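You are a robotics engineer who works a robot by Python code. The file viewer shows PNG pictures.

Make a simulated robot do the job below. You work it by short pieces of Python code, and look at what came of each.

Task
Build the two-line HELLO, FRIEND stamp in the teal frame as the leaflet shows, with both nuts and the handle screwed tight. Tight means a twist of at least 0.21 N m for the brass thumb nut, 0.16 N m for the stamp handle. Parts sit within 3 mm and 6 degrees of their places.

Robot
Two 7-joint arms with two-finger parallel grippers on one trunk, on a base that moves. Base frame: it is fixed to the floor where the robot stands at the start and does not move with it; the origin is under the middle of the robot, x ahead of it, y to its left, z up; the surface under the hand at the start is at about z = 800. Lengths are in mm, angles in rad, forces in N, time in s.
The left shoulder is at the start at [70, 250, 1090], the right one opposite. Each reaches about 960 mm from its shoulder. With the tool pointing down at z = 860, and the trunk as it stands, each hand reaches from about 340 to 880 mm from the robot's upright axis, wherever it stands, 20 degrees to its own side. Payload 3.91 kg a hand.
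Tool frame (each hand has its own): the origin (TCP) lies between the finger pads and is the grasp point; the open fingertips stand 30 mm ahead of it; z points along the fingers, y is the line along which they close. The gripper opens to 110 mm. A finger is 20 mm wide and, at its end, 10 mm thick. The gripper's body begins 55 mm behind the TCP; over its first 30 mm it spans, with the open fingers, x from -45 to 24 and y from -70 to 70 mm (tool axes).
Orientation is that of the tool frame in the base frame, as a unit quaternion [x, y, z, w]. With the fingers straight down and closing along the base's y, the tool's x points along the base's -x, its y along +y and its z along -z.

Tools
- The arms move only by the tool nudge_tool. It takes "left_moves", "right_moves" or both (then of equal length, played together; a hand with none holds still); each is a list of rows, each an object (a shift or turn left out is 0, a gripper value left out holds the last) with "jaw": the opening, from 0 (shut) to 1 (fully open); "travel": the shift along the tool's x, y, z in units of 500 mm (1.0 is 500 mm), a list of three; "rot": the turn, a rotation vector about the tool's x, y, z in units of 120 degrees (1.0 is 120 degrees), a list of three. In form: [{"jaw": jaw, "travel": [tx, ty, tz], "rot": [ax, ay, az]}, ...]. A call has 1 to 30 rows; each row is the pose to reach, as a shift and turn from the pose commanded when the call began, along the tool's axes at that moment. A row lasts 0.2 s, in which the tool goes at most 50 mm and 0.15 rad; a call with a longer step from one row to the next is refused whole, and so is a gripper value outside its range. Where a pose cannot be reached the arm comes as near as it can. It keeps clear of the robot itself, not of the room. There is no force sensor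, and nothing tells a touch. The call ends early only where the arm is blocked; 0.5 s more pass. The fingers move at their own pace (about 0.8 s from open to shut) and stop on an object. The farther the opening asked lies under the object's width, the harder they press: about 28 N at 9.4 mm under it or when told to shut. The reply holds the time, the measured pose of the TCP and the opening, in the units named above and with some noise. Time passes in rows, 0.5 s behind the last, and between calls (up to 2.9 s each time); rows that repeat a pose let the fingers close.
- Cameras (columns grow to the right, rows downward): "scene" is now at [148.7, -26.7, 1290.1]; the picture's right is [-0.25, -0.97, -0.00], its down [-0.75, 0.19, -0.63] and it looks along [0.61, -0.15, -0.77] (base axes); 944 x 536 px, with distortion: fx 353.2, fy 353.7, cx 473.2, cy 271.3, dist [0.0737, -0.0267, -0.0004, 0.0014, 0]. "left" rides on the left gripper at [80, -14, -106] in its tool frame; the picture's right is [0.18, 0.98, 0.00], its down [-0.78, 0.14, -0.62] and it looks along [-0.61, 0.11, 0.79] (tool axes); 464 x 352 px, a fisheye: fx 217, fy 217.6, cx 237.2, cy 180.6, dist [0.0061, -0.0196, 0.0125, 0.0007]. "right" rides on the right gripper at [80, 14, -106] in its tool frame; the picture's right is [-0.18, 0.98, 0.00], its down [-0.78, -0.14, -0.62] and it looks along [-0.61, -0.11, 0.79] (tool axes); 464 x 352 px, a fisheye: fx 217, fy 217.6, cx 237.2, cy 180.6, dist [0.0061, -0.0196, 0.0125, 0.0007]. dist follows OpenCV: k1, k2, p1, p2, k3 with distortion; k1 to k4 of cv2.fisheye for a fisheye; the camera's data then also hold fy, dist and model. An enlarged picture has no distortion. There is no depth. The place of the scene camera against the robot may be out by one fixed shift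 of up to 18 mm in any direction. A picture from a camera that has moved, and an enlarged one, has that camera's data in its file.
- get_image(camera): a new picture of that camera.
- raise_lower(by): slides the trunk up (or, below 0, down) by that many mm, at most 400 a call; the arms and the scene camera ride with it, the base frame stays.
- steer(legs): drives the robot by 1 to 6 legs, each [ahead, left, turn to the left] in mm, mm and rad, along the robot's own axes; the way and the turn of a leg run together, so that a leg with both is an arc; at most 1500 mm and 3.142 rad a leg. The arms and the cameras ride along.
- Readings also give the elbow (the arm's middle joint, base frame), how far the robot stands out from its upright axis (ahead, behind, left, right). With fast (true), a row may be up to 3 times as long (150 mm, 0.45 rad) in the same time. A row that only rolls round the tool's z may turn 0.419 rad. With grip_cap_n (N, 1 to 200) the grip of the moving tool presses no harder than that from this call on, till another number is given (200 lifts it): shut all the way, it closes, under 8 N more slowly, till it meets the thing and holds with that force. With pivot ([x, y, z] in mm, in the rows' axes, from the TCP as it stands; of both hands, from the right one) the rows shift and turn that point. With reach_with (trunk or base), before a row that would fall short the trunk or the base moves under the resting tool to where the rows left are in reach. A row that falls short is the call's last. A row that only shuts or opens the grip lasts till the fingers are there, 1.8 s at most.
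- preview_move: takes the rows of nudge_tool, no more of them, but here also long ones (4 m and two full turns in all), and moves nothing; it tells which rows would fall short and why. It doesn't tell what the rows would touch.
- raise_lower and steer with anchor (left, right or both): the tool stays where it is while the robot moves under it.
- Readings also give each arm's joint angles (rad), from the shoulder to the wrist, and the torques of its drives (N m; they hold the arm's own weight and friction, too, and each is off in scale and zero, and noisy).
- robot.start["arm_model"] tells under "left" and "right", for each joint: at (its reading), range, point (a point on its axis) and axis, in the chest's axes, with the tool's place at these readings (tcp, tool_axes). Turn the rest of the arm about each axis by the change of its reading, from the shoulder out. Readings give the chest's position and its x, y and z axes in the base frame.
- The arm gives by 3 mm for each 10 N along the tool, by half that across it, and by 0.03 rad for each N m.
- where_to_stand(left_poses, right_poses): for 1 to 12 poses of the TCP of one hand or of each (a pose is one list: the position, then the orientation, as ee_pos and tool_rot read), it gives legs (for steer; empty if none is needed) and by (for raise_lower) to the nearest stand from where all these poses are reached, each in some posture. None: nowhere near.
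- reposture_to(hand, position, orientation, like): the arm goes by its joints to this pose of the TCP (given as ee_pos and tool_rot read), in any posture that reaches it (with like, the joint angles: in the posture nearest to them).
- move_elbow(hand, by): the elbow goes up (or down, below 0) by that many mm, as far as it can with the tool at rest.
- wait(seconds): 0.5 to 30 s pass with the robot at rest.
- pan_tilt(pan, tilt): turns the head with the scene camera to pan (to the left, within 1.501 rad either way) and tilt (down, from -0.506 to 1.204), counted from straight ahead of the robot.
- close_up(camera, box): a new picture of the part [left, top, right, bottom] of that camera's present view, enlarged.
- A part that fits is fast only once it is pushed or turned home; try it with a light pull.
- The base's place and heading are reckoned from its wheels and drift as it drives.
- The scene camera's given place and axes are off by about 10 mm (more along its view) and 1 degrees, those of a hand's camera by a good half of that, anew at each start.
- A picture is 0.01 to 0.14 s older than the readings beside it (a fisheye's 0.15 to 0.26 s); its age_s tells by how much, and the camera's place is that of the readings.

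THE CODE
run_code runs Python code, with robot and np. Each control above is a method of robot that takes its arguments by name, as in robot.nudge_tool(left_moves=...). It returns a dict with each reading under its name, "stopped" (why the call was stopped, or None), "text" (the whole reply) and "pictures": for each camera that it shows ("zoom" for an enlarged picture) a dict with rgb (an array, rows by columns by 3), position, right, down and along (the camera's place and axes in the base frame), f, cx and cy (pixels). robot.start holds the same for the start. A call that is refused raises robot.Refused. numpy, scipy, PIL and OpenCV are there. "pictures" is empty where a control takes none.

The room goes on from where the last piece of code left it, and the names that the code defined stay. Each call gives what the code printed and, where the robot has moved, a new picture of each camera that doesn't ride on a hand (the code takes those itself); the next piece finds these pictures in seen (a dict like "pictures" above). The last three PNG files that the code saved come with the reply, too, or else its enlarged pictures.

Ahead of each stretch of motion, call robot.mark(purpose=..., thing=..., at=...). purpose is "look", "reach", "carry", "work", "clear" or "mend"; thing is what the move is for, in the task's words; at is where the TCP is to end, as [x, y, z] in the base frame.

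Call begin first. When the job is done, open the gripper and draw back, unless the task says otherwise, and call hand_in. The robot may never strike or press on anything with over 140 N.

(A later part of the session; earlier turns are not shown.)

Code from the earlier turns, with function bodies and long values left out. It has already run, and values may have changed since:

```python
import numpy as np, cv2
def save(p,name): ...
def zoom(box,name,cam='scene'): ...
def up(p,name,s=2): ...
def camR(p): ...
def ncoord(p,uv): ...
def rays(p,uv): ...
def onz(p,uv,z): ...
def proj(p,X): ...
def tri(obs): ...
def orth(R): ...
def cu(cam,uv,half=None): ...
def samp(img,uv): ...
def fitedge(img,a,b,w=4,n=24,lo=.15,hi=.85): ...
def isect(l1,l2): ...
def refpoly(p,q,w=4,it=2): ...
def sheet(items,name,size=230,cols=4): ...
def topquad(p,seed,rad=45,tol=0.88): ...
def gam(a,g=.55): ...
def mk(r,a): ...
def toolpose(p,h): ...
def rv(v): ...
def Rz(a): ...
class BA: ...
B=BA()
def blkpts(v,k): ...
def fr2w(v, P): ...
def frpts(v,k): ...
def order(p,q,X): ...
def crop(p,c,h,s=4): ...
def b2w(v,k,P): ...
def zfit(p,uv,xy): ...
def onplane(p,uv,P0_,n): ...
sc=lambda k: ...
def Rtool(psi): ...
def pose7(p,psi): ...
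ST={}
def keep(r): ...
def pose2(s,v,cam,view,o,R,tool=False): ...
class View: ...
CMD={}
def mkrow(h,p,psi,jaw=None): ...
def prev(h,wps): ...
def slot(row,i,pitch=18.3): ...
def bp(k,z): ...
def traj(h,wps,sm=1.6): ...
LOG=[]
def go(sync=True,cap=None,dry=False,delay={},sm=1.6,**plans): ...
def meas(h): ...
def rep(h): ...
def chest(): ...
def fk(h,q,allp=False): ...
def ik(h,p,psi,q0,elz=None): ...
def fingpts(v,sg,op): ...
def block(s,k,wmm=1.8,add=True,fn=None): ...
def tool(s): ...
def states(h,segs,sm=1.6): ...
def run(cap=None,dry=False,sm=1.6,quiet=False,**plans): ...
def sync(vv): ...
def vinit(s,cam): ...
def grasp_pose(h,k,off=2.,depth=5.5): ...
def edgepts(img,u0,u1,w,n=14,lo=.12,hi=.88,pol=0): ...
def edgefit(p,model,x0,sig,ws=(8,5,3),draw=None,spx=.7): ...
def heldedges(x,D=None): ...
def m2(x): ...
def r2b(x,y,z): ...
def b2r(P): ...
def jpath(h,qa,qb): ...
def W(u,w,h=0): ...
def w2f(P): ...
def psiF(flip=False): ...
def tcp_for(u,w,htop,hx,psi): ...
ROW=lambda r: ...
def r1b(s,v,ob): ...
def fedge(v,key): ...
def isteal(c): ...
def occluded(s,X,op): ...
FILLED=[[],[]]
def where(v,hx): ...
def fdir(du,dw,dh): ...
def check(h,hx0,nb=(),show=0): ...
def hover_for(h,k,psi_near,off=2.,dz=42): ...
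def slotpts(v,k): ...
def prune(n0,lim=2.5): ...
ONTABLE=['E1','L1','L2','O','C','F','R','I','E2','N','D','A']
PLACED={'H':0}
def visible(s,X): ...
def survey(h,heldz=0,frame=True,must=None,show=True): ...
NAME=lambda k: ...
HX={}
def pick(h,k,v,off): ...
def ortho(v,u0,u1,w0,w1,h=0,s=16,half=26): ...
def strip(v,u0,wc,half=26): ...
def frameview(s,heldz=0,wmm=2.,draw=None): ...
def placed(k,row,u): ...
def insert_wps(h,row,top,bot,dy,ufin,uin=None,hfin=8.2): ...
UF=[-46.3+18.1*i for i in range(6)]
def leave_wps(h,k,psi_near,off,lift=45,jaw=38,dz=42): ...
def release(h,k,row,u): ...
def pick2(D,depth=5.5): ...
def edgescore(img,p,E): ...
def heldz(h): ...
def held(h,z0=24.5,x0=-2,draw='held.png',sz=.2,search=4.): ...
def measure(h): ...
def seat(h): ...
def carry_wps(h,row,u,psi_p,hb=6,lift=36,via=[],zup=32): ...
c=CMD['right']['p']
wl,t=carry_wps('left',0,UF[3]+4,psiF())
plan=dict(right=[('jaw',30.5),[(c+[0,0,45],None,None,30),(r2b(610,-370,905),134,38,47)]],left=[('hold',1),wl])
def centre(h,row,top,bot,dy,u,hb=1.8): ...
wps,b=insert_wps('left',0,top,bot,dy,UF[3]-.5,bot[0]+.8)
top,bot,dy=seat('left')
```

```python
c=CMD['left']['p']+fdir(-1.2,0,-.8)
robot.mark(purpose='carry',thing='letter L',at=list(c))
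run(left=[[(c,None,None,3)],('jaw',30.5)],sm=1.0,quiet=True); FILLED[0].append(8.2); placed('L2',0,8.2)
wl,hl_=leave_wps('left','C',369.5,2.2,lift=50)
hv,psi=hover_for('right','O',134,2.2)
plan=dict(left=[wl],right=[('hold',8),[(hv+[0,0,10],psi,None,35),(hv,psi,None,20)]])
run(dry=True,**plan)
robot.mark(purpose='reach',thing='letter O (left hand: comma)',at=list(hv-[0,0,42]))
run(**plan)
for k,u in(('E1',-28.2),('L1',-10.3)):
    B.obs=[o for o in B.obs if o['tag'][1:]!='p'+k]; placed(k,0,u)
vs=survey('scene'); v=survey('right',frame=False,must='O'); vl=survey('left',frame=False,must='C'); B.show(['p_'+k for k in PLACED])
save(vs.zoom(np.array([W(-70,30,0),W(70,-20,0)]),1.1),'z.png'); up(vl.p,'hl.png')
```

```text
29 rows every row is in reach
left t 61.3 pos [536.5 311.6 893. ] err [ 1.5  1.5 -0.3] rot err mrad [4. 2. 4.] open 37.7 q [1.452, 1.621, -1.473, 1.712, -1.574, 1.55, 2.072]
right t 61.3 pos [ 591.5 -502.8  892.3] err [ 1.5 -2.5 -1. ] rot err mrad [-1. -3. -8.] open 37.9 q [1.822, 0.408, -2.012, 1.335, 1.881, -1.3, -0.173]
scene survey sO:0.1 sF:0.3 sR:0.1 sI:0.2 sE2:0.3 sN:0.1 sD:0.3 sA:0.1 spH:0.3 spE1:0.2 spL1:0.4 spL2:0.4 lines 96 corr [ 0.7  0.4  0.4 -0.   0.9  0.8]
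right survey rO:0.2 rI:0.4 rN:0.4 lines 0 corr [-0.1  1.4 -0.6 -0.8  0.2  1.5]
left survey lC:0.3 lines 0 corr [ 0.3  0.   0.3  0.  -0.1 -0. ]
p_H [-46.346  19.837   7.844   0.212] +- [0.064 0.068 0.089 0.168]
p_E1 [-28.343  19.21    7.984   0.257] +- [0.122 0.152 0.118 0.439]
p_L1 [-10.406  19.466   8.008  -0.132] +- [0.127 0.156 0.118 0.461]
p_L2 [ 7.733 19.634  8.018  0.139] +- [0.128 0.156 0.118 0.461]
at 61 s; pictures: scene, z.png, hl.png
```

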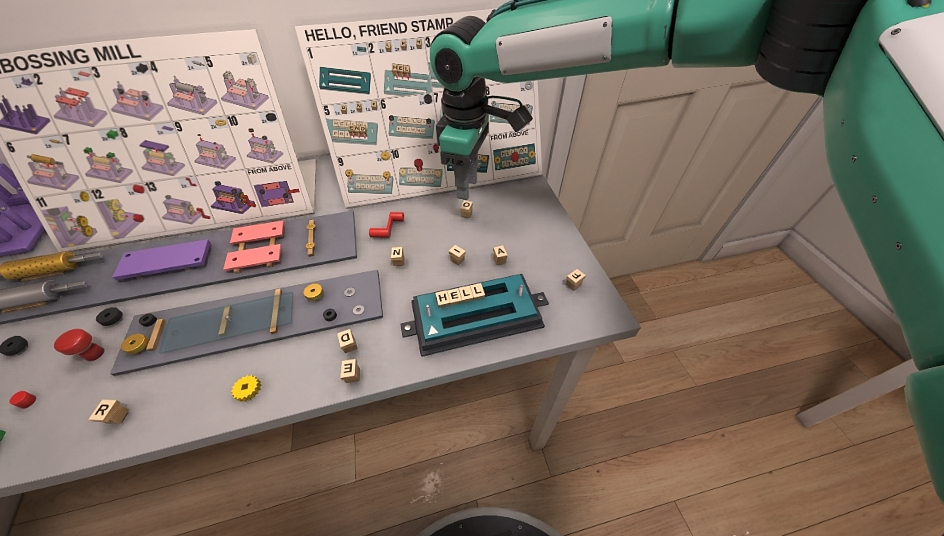

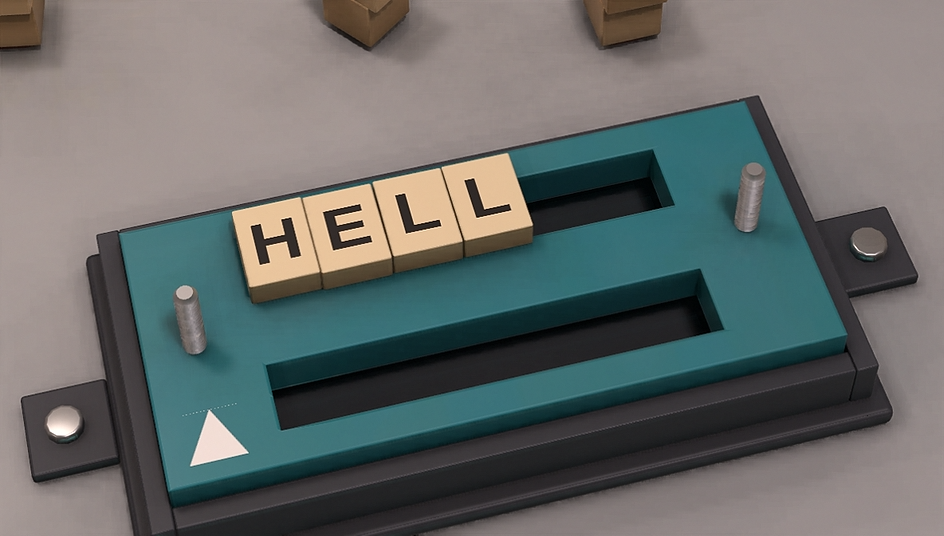

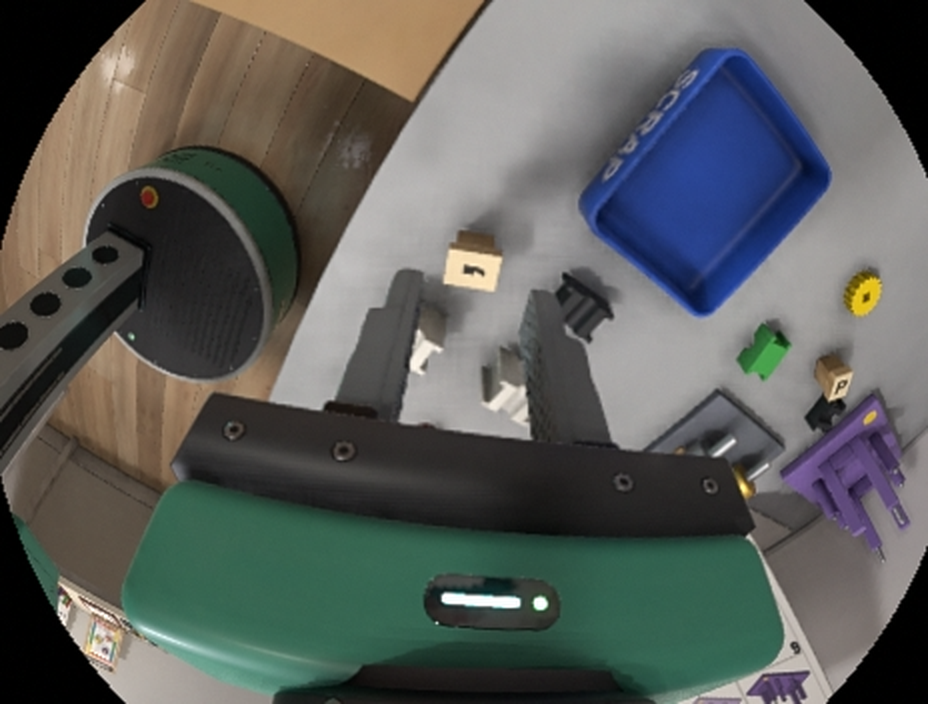

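```python
def pick2(D,depth=5.4):
    pl={}
    for h,(k,v,off) in D.items():
        sync(v); g,psi=grasp_pose(h,k,off,depth); robot.mark(purpose='reach',thing=NAME(k),at=list(g))
        pl[h]=states(h,[[(g+[0,0,14],psi,34,25),(g,psi,34,12)]])
    n=max(len(s) for s in pl.values())+1
    run(**{h:[('rows',s+[s[-1]]*(n-len(s))),('jaw',0)] for h,s in pl.items()})
    for h,(k,v,off) in D.items():
        assert 21.5<ST[h+'_opening']<24.5
        ONTABLE.remove(k); z=(2*heldz(h)+30-depth)/3; HX[h],p=held(h,z,-off,sz=.4,draw='held_%s.png'%h)
pick2({'left':('C',vl,2.2),'right':('O',v,2.2)})
wps,t=carry_wps('right',0,25.8+2.2,psiF(),hb=14)
robot.mark(purpose='carry',thing='letter O',at=list(t-[0,0,30]))
run(right=[wps]); top,bot,dy=measure('right')
```

```text
sync left [ 0.06  2.37 -0.32] 0.1 tilt [-1.6  7.9]
sync right [ 1.02  0.14 -0.03] -0.38 tilt [ 1.2 -2.1]
left t 62.9 pos [535.1 310.1 851.3] err [ 0.1 -0.1 -0.1] rot err mrad [3. 3. 3.] open 22.9 q [1.386, 1.614, -1.517, 1.71, -1.585, 1.442, 2.077]
right t 62.9 pos [ 588.9 -502.   852.9] err [-1.1 -1.7  1.5] rot err mrad [-3.  1.  1.] open 22.9 q [1.759, 0.407, -2.019, 1.337, 1.836, -1.255, -0.166]
held [ -1.77  -0.05  24.9   29.63   2.25 -10.49   8.92   8.96] [-0.1, 0.1, 0.1, 0.0, -0.1, -0.0, -0.1]
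held [-5.71  0.23 25.1  -5.97  1.39  5.79  9.08  8.97] [-0.3, 0.1, 0.1, 0.2, -0.0, 0.0, -0.2]
right t 65.3 pos [ 390.9 -443.2  891.1] err [-1.2 -2.2  0.4] rot err mrad [-1.  2.  3.] open 22.7 q [1.909, 0.63, -1.997, 2.066, 1.712, -1.251, -0.222]
right survey rI:0.5 rA:0.4 lines 21 corr [-1.3  0.9  1.2  0.1  1.5  0.3]
held [-5.71  0.32 25.1  -0.39  4.99  2.26  9.01  8.96] [-0.4, 0.1, 0.1, 0.1, 0.0, -0.1, -0.1]
top [30.07 17.27 39.01] bottom [30.26 17.23 14.71] yaw 0.39 rows 19.44
at 65 s; pictures: scene, held_left.png, held_right.png, held.png
```

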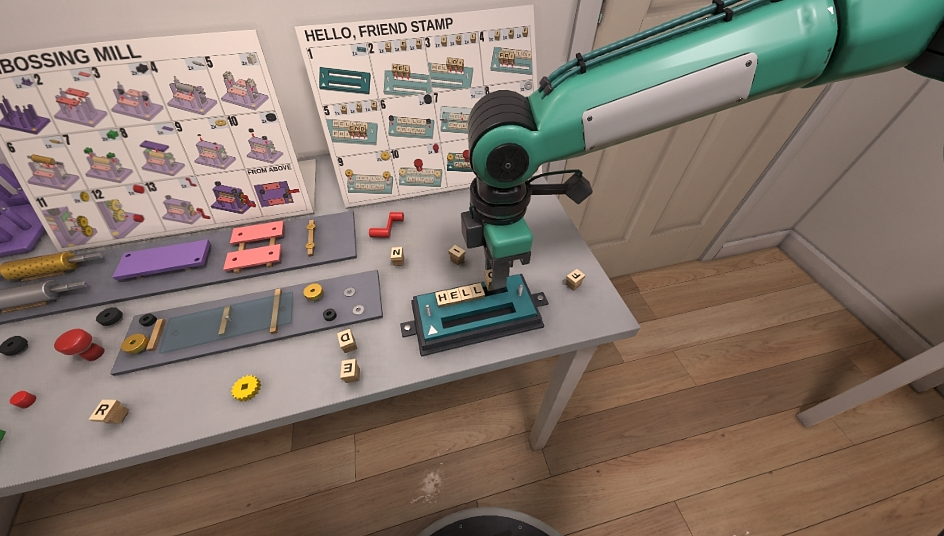

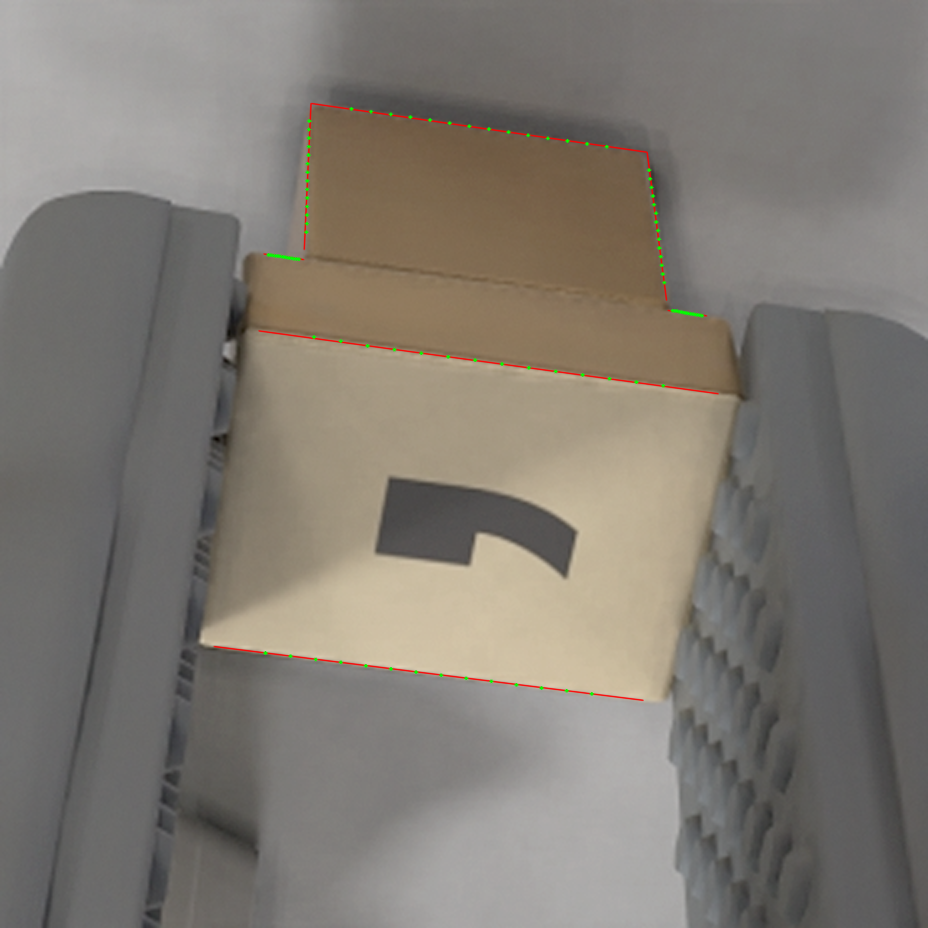

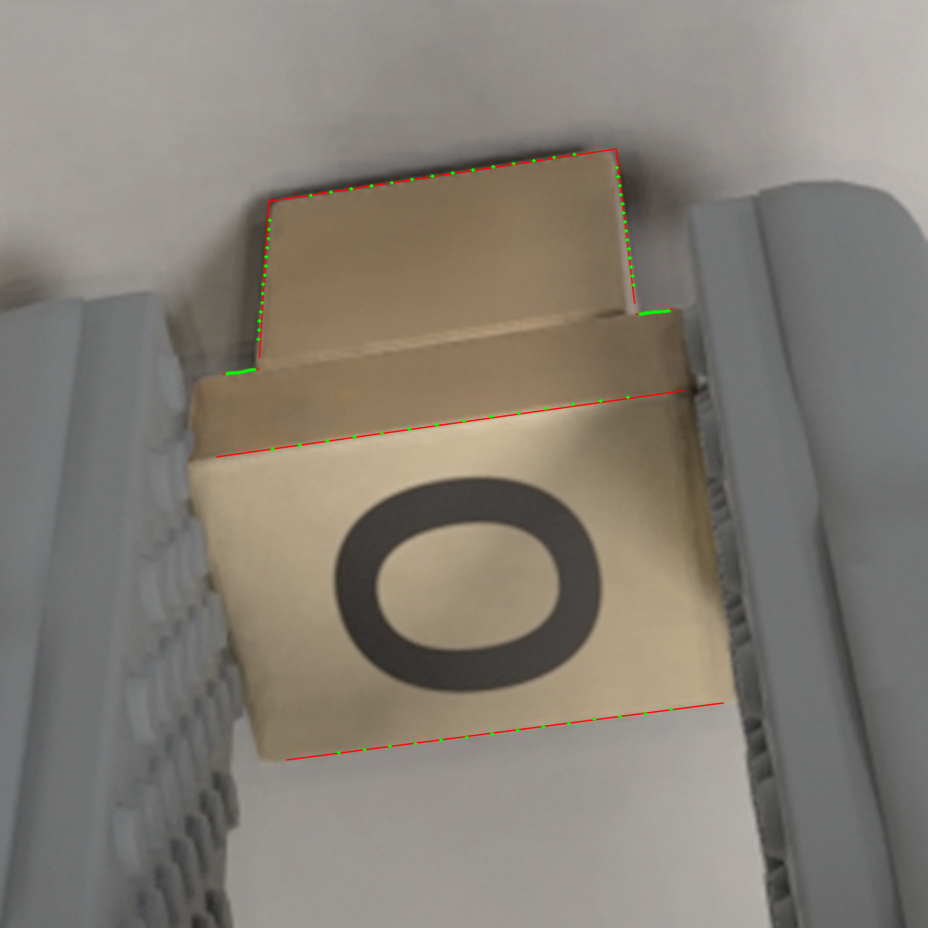

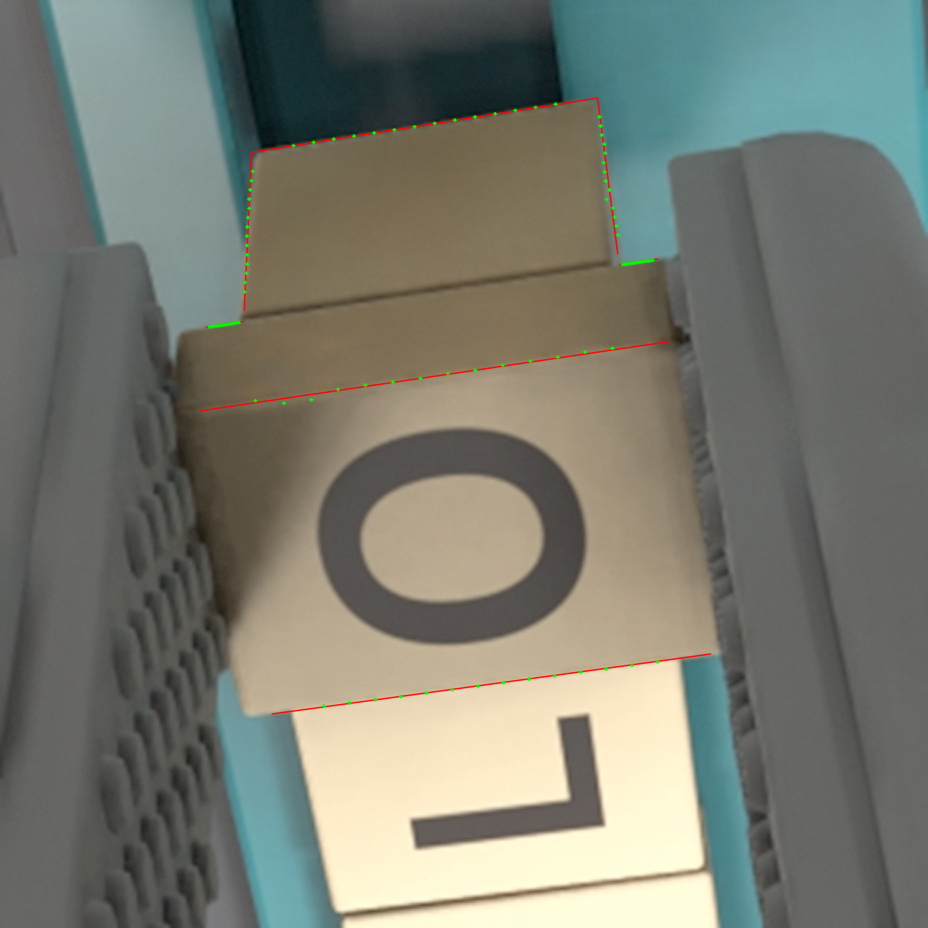

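```python
top,bot,dy=centre('right',0,top,bot,dy,28.6,2.2)
def finish(h,row,top,bot,dy,un,uf):
    assert abs(bot[1]-ROW(row))<.7 and bot[0]>un+18.6, 'not lined up'
    wps,b=insert_wps(h,row,top,bot,dy,uf,hfin=7.8); run(**{h:[wps]},sm=1.0); return seat(h)
top,bot,dy=finish('right',0,top,bot,dy,7.7,25.6)
```

```text
right survey rI:0.3 rA:0.2 lines 45 corr [-0.6  0.3  0.  -0.2  1.2  0.7]
held [-5.69  0.45 25.09  1.42  2.62 -0.61  9.06  8.98] [0.1, 0.1, 0.1, -0.1, 0.0, 0.0, -0.0]
top [28.12 20.33 26.74] bottom [28.31 20.34  2.44] yaw 0.08 rows 19.44
Traceback (most recent call last):
  File "code52", line 6, in <module>
    top,bot,dy=finish('right',0,top,bot,dy,7.7,25.6)
               ~~~~~~^^^^^^^^^^^^^^^^^^^^^^^^^^^^^^^
  File "code52", line 4, in finish
    assert abs(bot[1]-ROW(row))<.7 and bot[0]>un+18.6, 'not lined up'
           ^^^^^^^^^^^^^^^^^^^^^^^^^^^^^^^^^^^^^^^^^^
AssertionError: not lined up
at 67 s; pictures: scene, held.png
```

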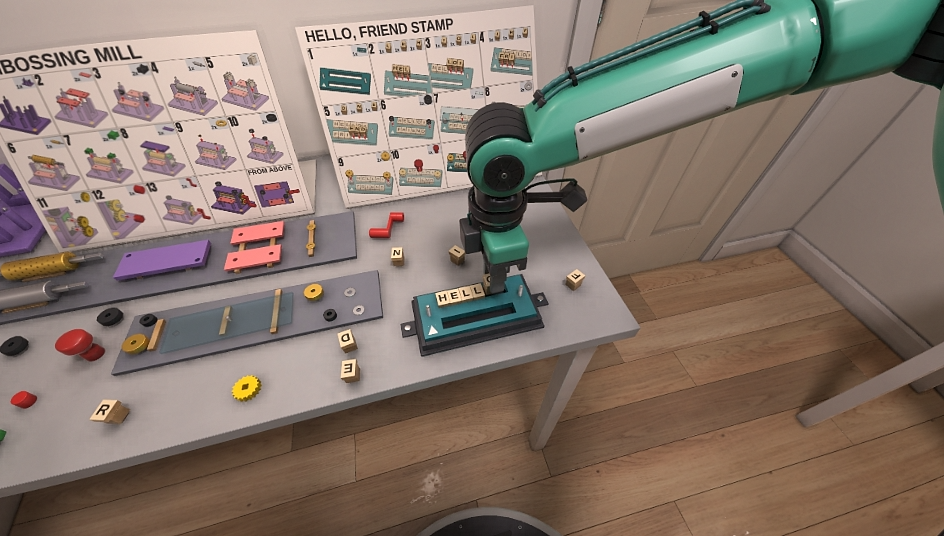

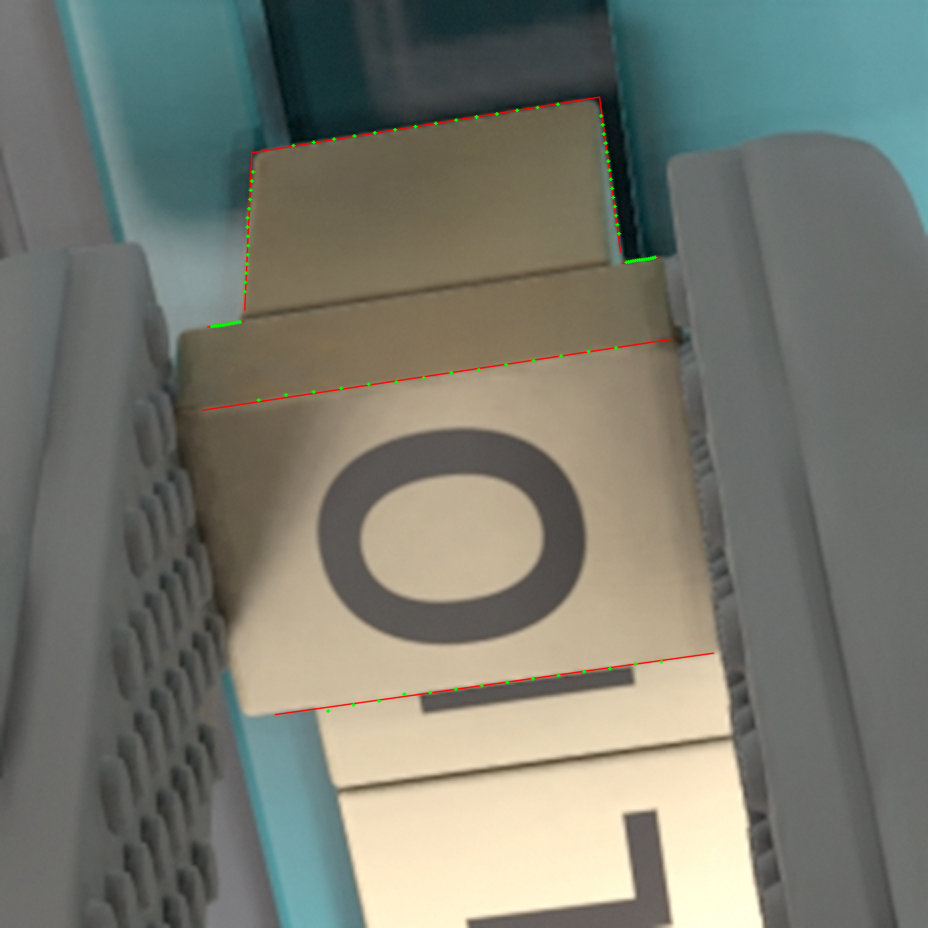

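```python
top,bot,dy=centre('right',0,top,bot,dy,28.3,1.3)
top,bot,dy=finish('right',0,top,bot,dy,7.7,25.6)
```

```text
right survey rI:0.3 rA:0.2 lines 44 corr [-0.4  0.9  0.   0.4  0.4 -0.9]
held [-5.62  0.42 25.09  1.15  2.63  0.21  9.07  8.91] [0.1, 0.2, 0.1, -0.1, -0.1, 0.0, -0.0]
top [28.54 19.82 24.53] bottom [28.75 19.82  0.23] yaw -0.0 rows 19.44
right t 68.6 pos [ 393.7 -440.1  860.1] err [-0.4 -3.4 -0.3] rot err mrad [-4.  2.  4.] open 22.7 q [1.861, 0.6, -2.028, 2.053, 1.655, -1.208, -0.187]
top [25.81 19.31  8.4 ] bottom [ 25.94  19.31 -15.9 ] yaw 0.02 rows 19.44
at 69 s; pictures: scene, held.png, seat.png
```

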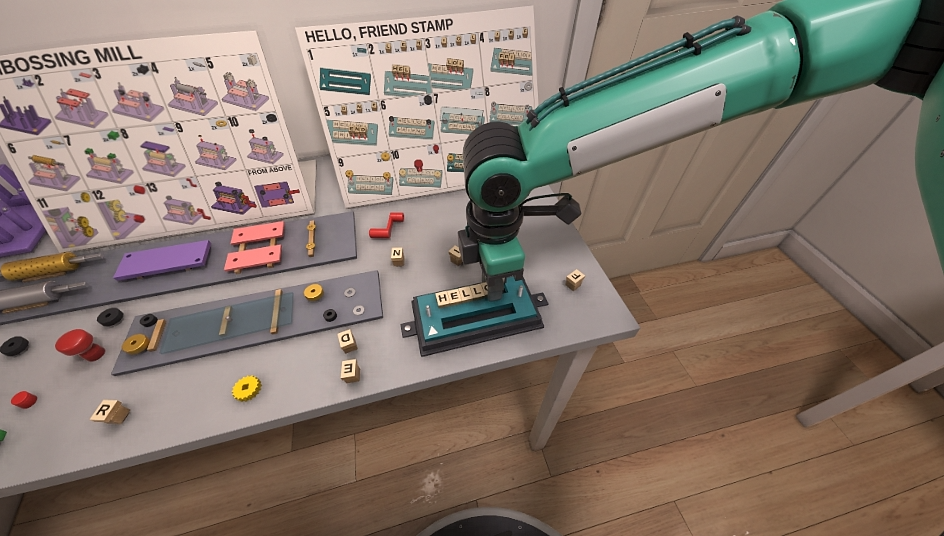

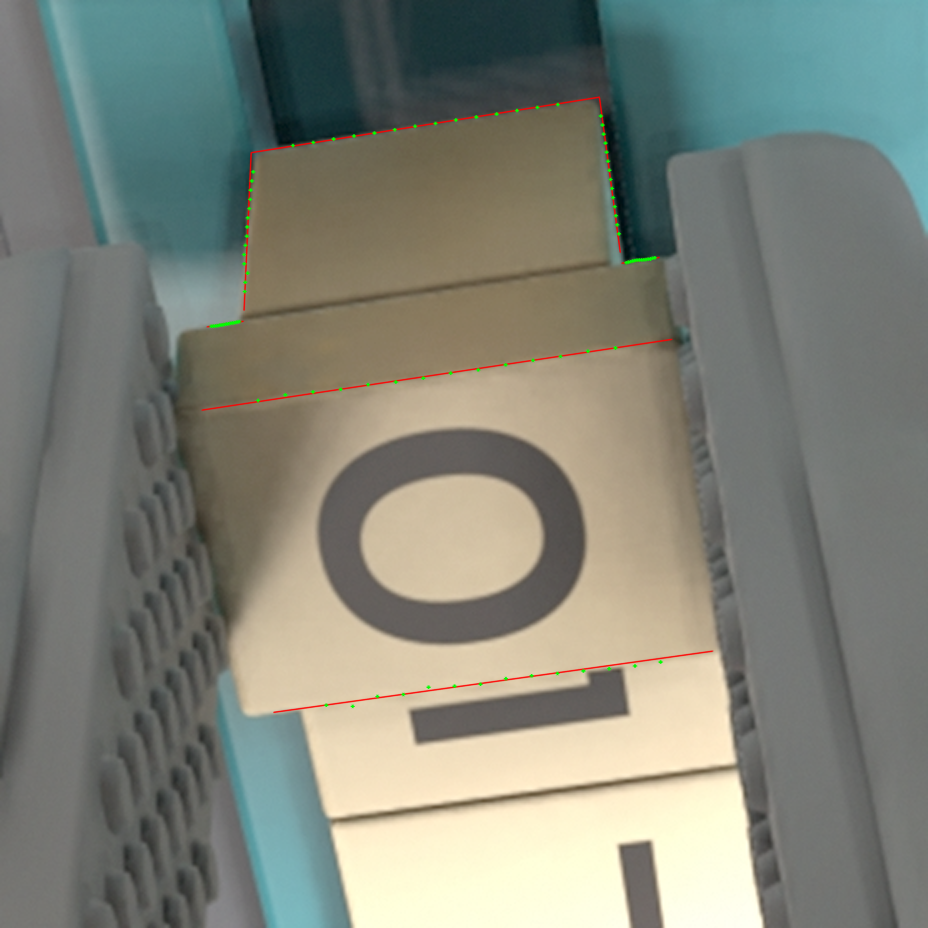

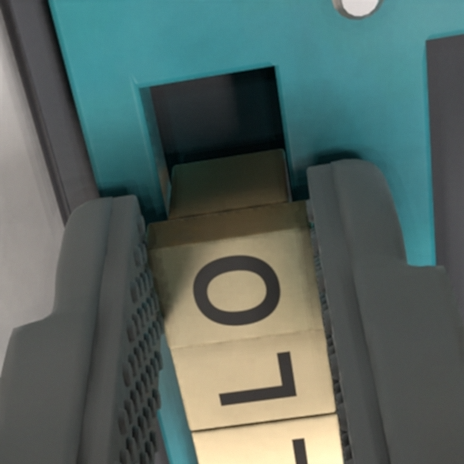

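```python
c=CMD['right']['p']
HX['left'][5]=0
wl,t=carry_wps('left',0,45.6,psiF(),hb=14,zup=24); wl[0]=(wl[0][0],CMD['left']['psi']-8,None,30); wl[1]=(wl[1][0],wl[1][1]+6,None,47)
plan=dict(right=[('jaw',30.5),[(c+[0,0,45],None,None,30),(r2b(545,-420,905),280,38,30)]],left=[('hold',1),wl])
run(dry=True,**plan)
robot.mark(purpose='carry',thing='comma',at=list(t-[0,0,30]))
run(**plan); FILLED[0].append(25.8); placed('O',0,25.8)
top,bot,dy=measure('left'); up(robot.get_image(camera='left')['pictures']['left'],'hl.png')
```

```text
29 rows every row is in reach
right t 75.9 pos [ 376.2 -743.1  903.9] err [-0.1 -2.  -1.1] rot err mrad [ 2.  2. -0.] open 37.2 q [1.939, 1.19, -2.016, 1.833, 1.676, -1.438, -2.958]
left t 75.9 pos [ 390.8 -454.6  887.3] err [ 2.2 -0.4 -3.1] rot err mrad [ 6. -1.  4.] open 22.9 q [1.499, 0.003, -1.525, 1.588, -1.644, 1.62, 0.016]
left survey lI:0.4 lA:0.3 lines 18 corr [-1.3  0.6 -0.7  1.3  0.1  0.5]
held [-1.79 -0.14 24.9  30.15  1.73 -7.77  8.92  8.96] [-0.3, 0.1, 0.2, 0.1, -0.1, -0.0, -0.1]
top [44.58 21.03 35.25] bottom [44.48 21.73 10.96] yaw 0.82 rows 19.44
at 76 s; pictures: scene, held.png, hl.png
```

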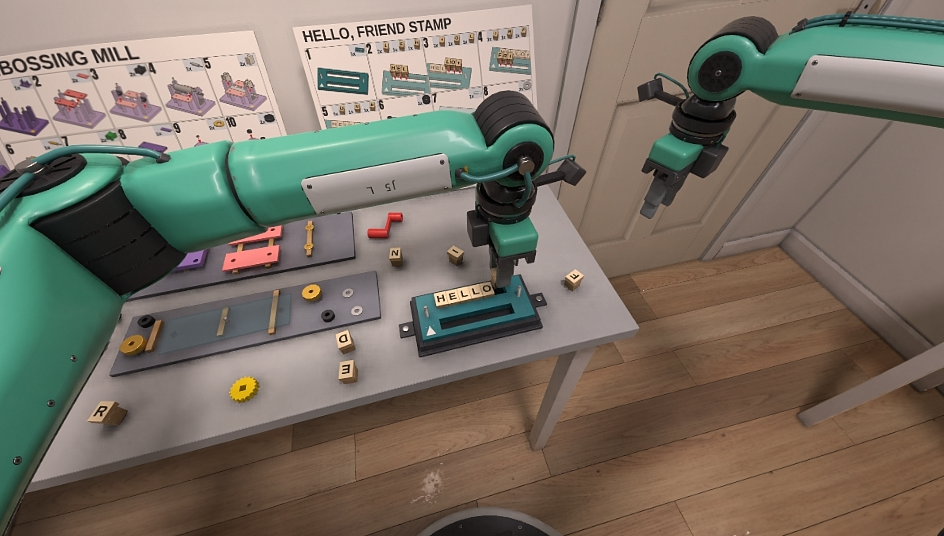

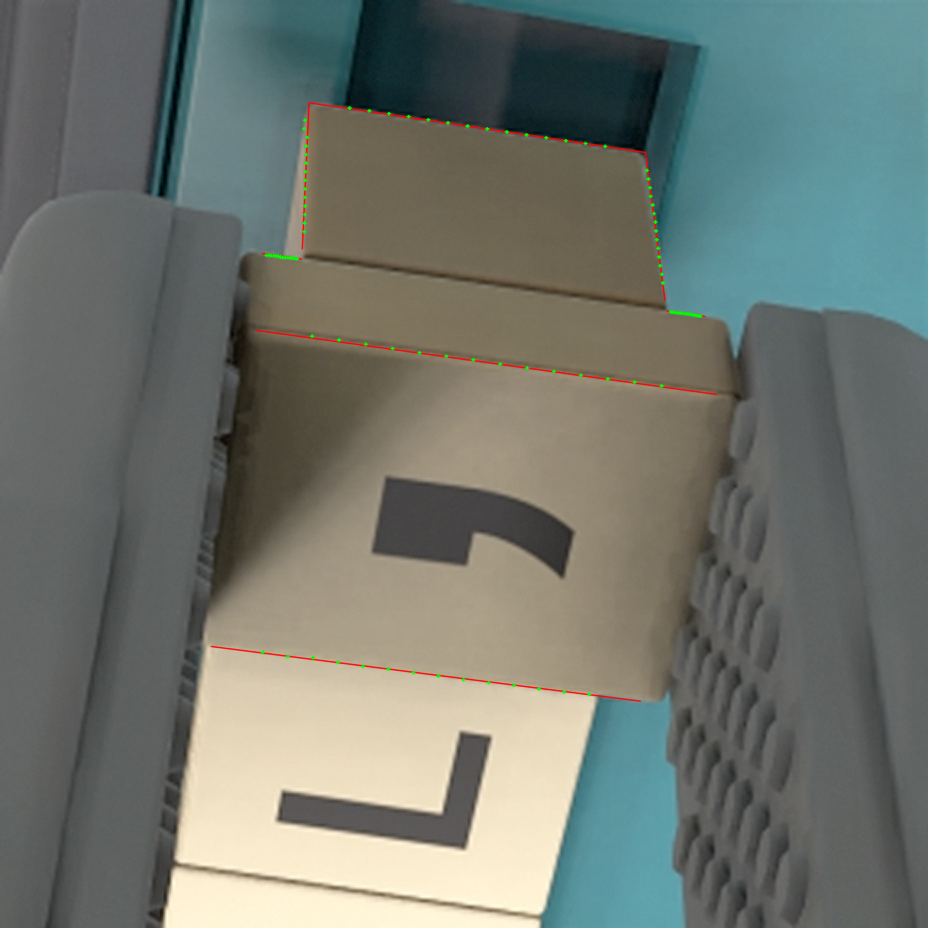

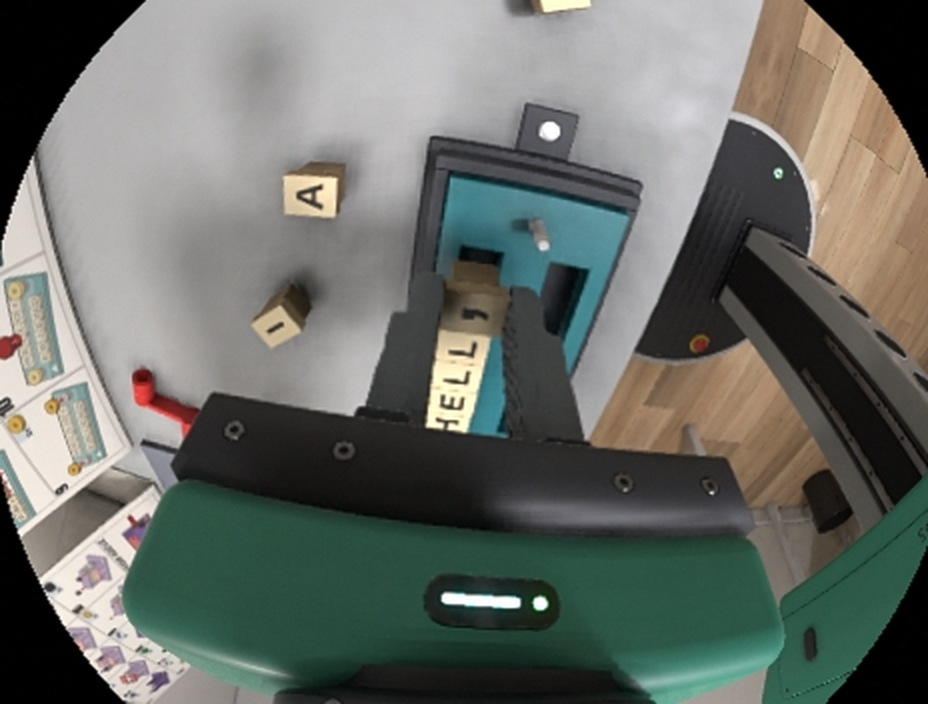

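```python
c=CMD['left']['p']; d=fdir(45.5-bot[0],ROW(0)-bot[1],0)
run(left=[[(c+d+[0,0,-1.5],CMD['left']['psi']-dy,None,3),(c+d+[0,0,2.2-bot[2]],None,None,5)]],sm=1.0); top,bot,dy=measure('left')
```

```text
left t 76.9 pos [ 387.5 -455.7  879.3] err [ 1.4 -1.1 -2.3] rot err mrad [1. 6. 5.] open 22.9 q [1.485, 0.003, -1.534, 1.592, -1.653, 1.606, 0.003]
left survey lI:0.3 lA:0.3 lines 14 corr [ 0.5  1.4 -0.   1.3 -0.7 -0.4]
held [-1.78 -0.09 24.89 32.4   0.65 -9.09  8.93  8.95] [-0.2, 0.1, 0.2, 0.1, -0.1, 0.0, -0.1]
top [46.39 19.79 28.02] bottom [46.45 20.43  3.73] yaw -0.07 rows 19.45
at 77 s; pictures: scene, held.png
```

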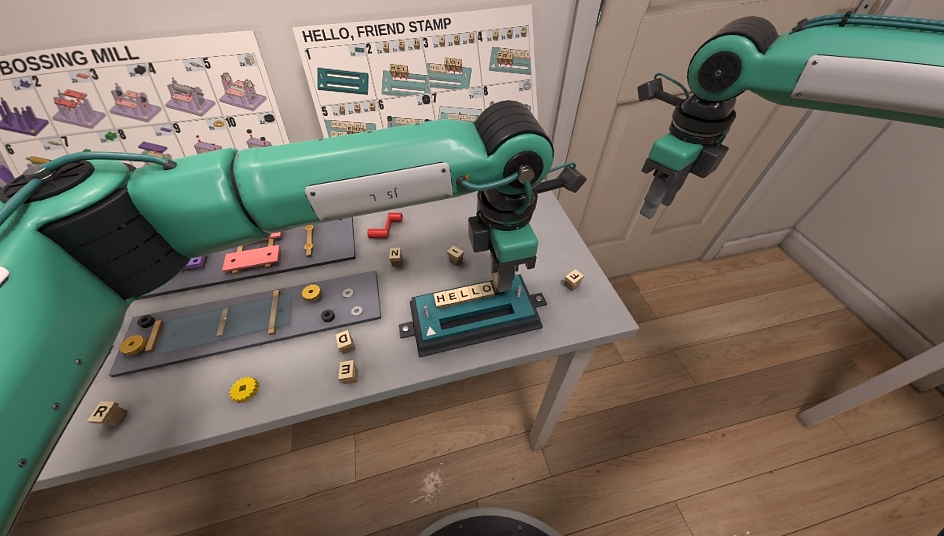

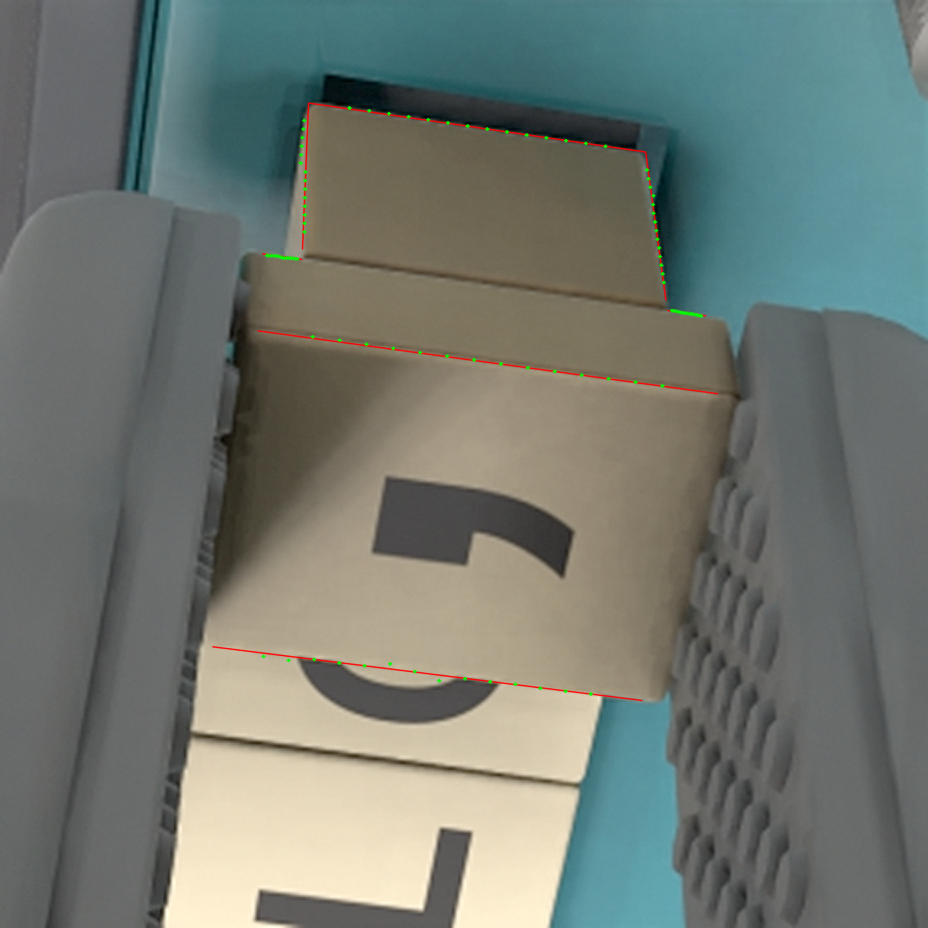

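```python
top,bot,dy=centre('left',0,top,bot,dy,45.0,1.8)
if abs(bot[1]-ROW(0))<.35 and abs(bot[0]-45)<.8:
    c=CMD['left']['p']; dw=ROW(0)-bot[1]
    a=c+fdir(45-bot[0],dw,-4); b=c+fdir(44.6-top[0],dw+.3,7.8-top[2])
    run(left=[[(a,None,None,4),(b,None,None,6)]],sm=1.0); top,bot,dy=seat('left')
```

```text
left survey lI:0.4 lA:0.4 lines 13 corr [ 1.2 -0.4  0.2  0.7 -0.2 -0.2]
held [ -1.75  -0.55  24.89  16.9   -1.11 -12.48   9.14   8.95] [0.3, 0.2, -0.1, -0.2, -0.0, 0.0, 0.1]
top [46.32 18.94 25.24] bottom [46.36 19.25  0.95] yaw 0.11 rows 19.45
at 78 s; pictures: scene, held.png
```

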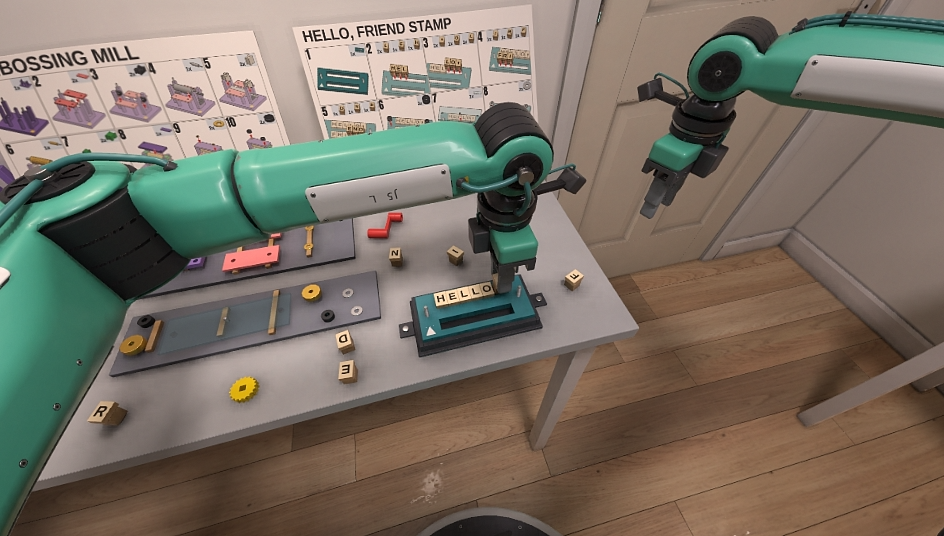

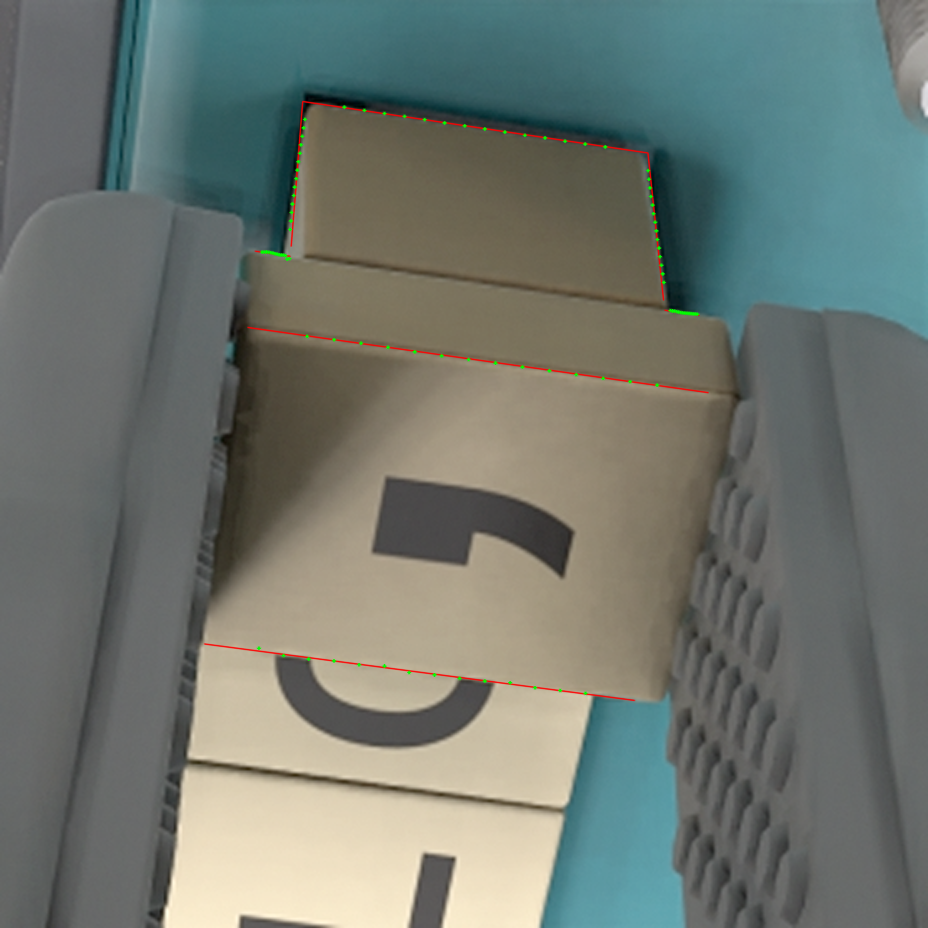

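```python
c=CMD['left']['p']
a0=c+fdir(-2.0,.1,0); a=c+fdir(-2.0,.1,-4); b=c+fdir(-1.8,.35,7.8-top[2])
run(left=[[(a0,None,None,1.2),(a,None,None,3),(b,None,None,6)]],sm=1.0); top,bot,dy=seat('left'); print(ST['left_joint torques'],LOG[-2]['left_joint torques'])
```

```text
left t 79.1 pos [ 389.6 -451.9  868.9] err [ 3.3 -0.6  6.7] rot err mrad [ 1. -2.  6.] open 23.2 q [1.473, 0.007, -1.55, 1.597, -1.674, 1.593, 0.005]
top [43.18 19.17 18.93] bottom [43.15 19.63 -5.37] yaw 0.14 rows 19.45
[9.87, -2.94, 0.37, -0.89, 0.86, 0.28, 0.31] [16.65, -1.76, 7.56, -1.34, -0.08, 0.1, 0.31]
at 79 s; pictures: scene, seat.png
```

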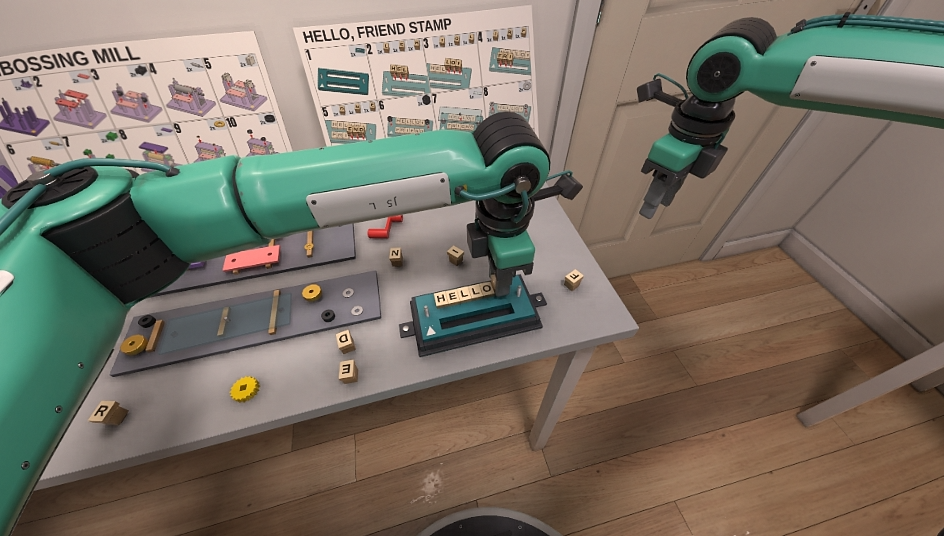

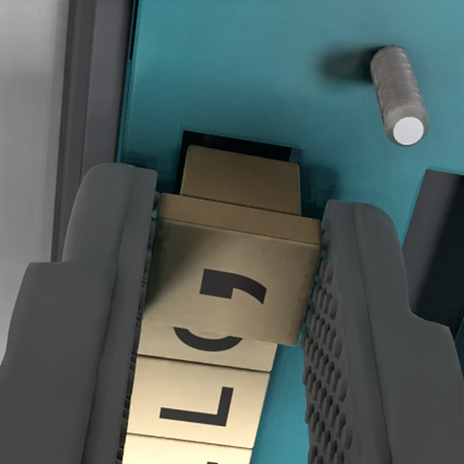

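```python
c=CMD['left']['p']
robot.mark(purpose='mend',thing='comma',at=list(c))
run(left=[[(c+fdir(0,0,10.5),None,None,6),(c+fdir(2.8,0,10.5),None,None,1.5),(c+fdir(2.8,0,5),None,None,3)]],sm=1.0); top,bot,dy=seat('left'); print(ST['left_joint torques'])
```

```text
left t 80.6 pos [ 389.  -454.3  868.9] err [ 3.4 -0.3  1.7] rot err mrad [ 4. -5.  3.] open 22.9 q [1.477, 0.0, -1.552, 1.592, -1.672, 1.595, 0.007]
top [44.83 19.21 17.27] bottom [44.68 19.72 -7.02] yaw 0.25 rows 19.45
[13.17, -2.8, 4.33, -0.43, 0.71, -0.04, 0.25]
at 81 s; pictures: scene, seat.png
```

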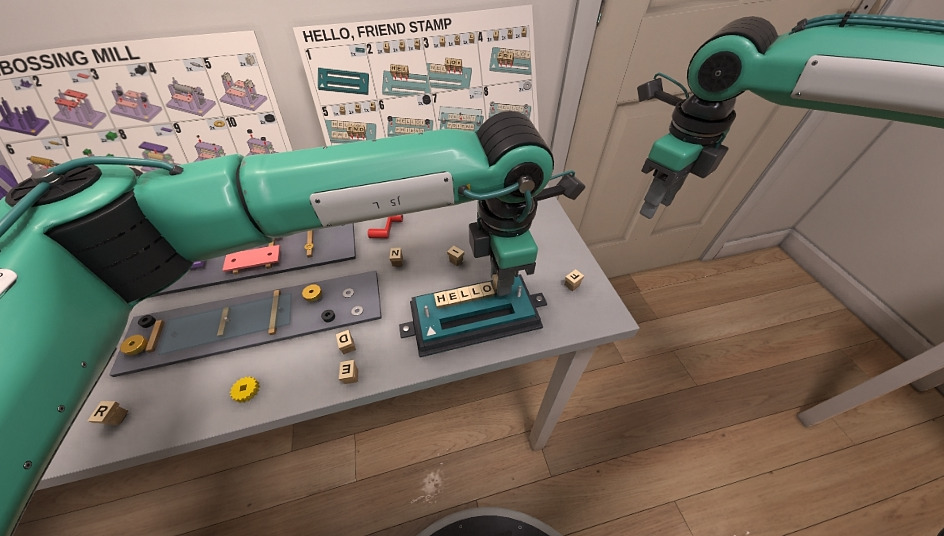

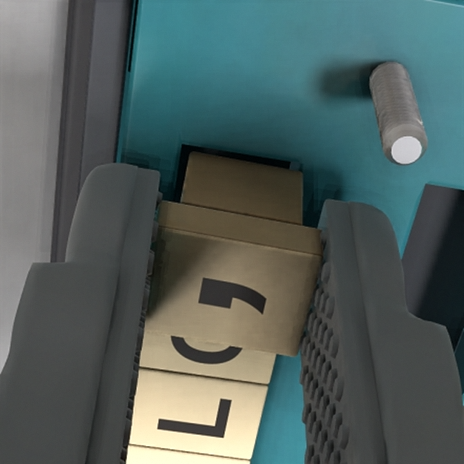

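```python
hx2,p=held('left',27,-3,sz=6,search=5)
vs=View('scene'); save(vs.zoom(np.array([W(20,20,0),W(60,20,25)]),1.0),'z.png')
print(heldz('left'),ST['left_ee_pos'],CMD['left'])
```

```text
held [ -6.73  -0.19  27.67 -23.56  39.51  11.51   8.64   8.82] [0.4, -0.1, -0.2, -0.2, 0.1, -0.1, 0.1]
42.717502746514356 [389.0, -454.3, 868.9] {'p': array([ 385.619, -454.023,  867.219]), 'psi': np.float64(165.0990518187847), 'jaw': np.float64(0.0)}
at 81 s; pictures: held.png, z.png
```

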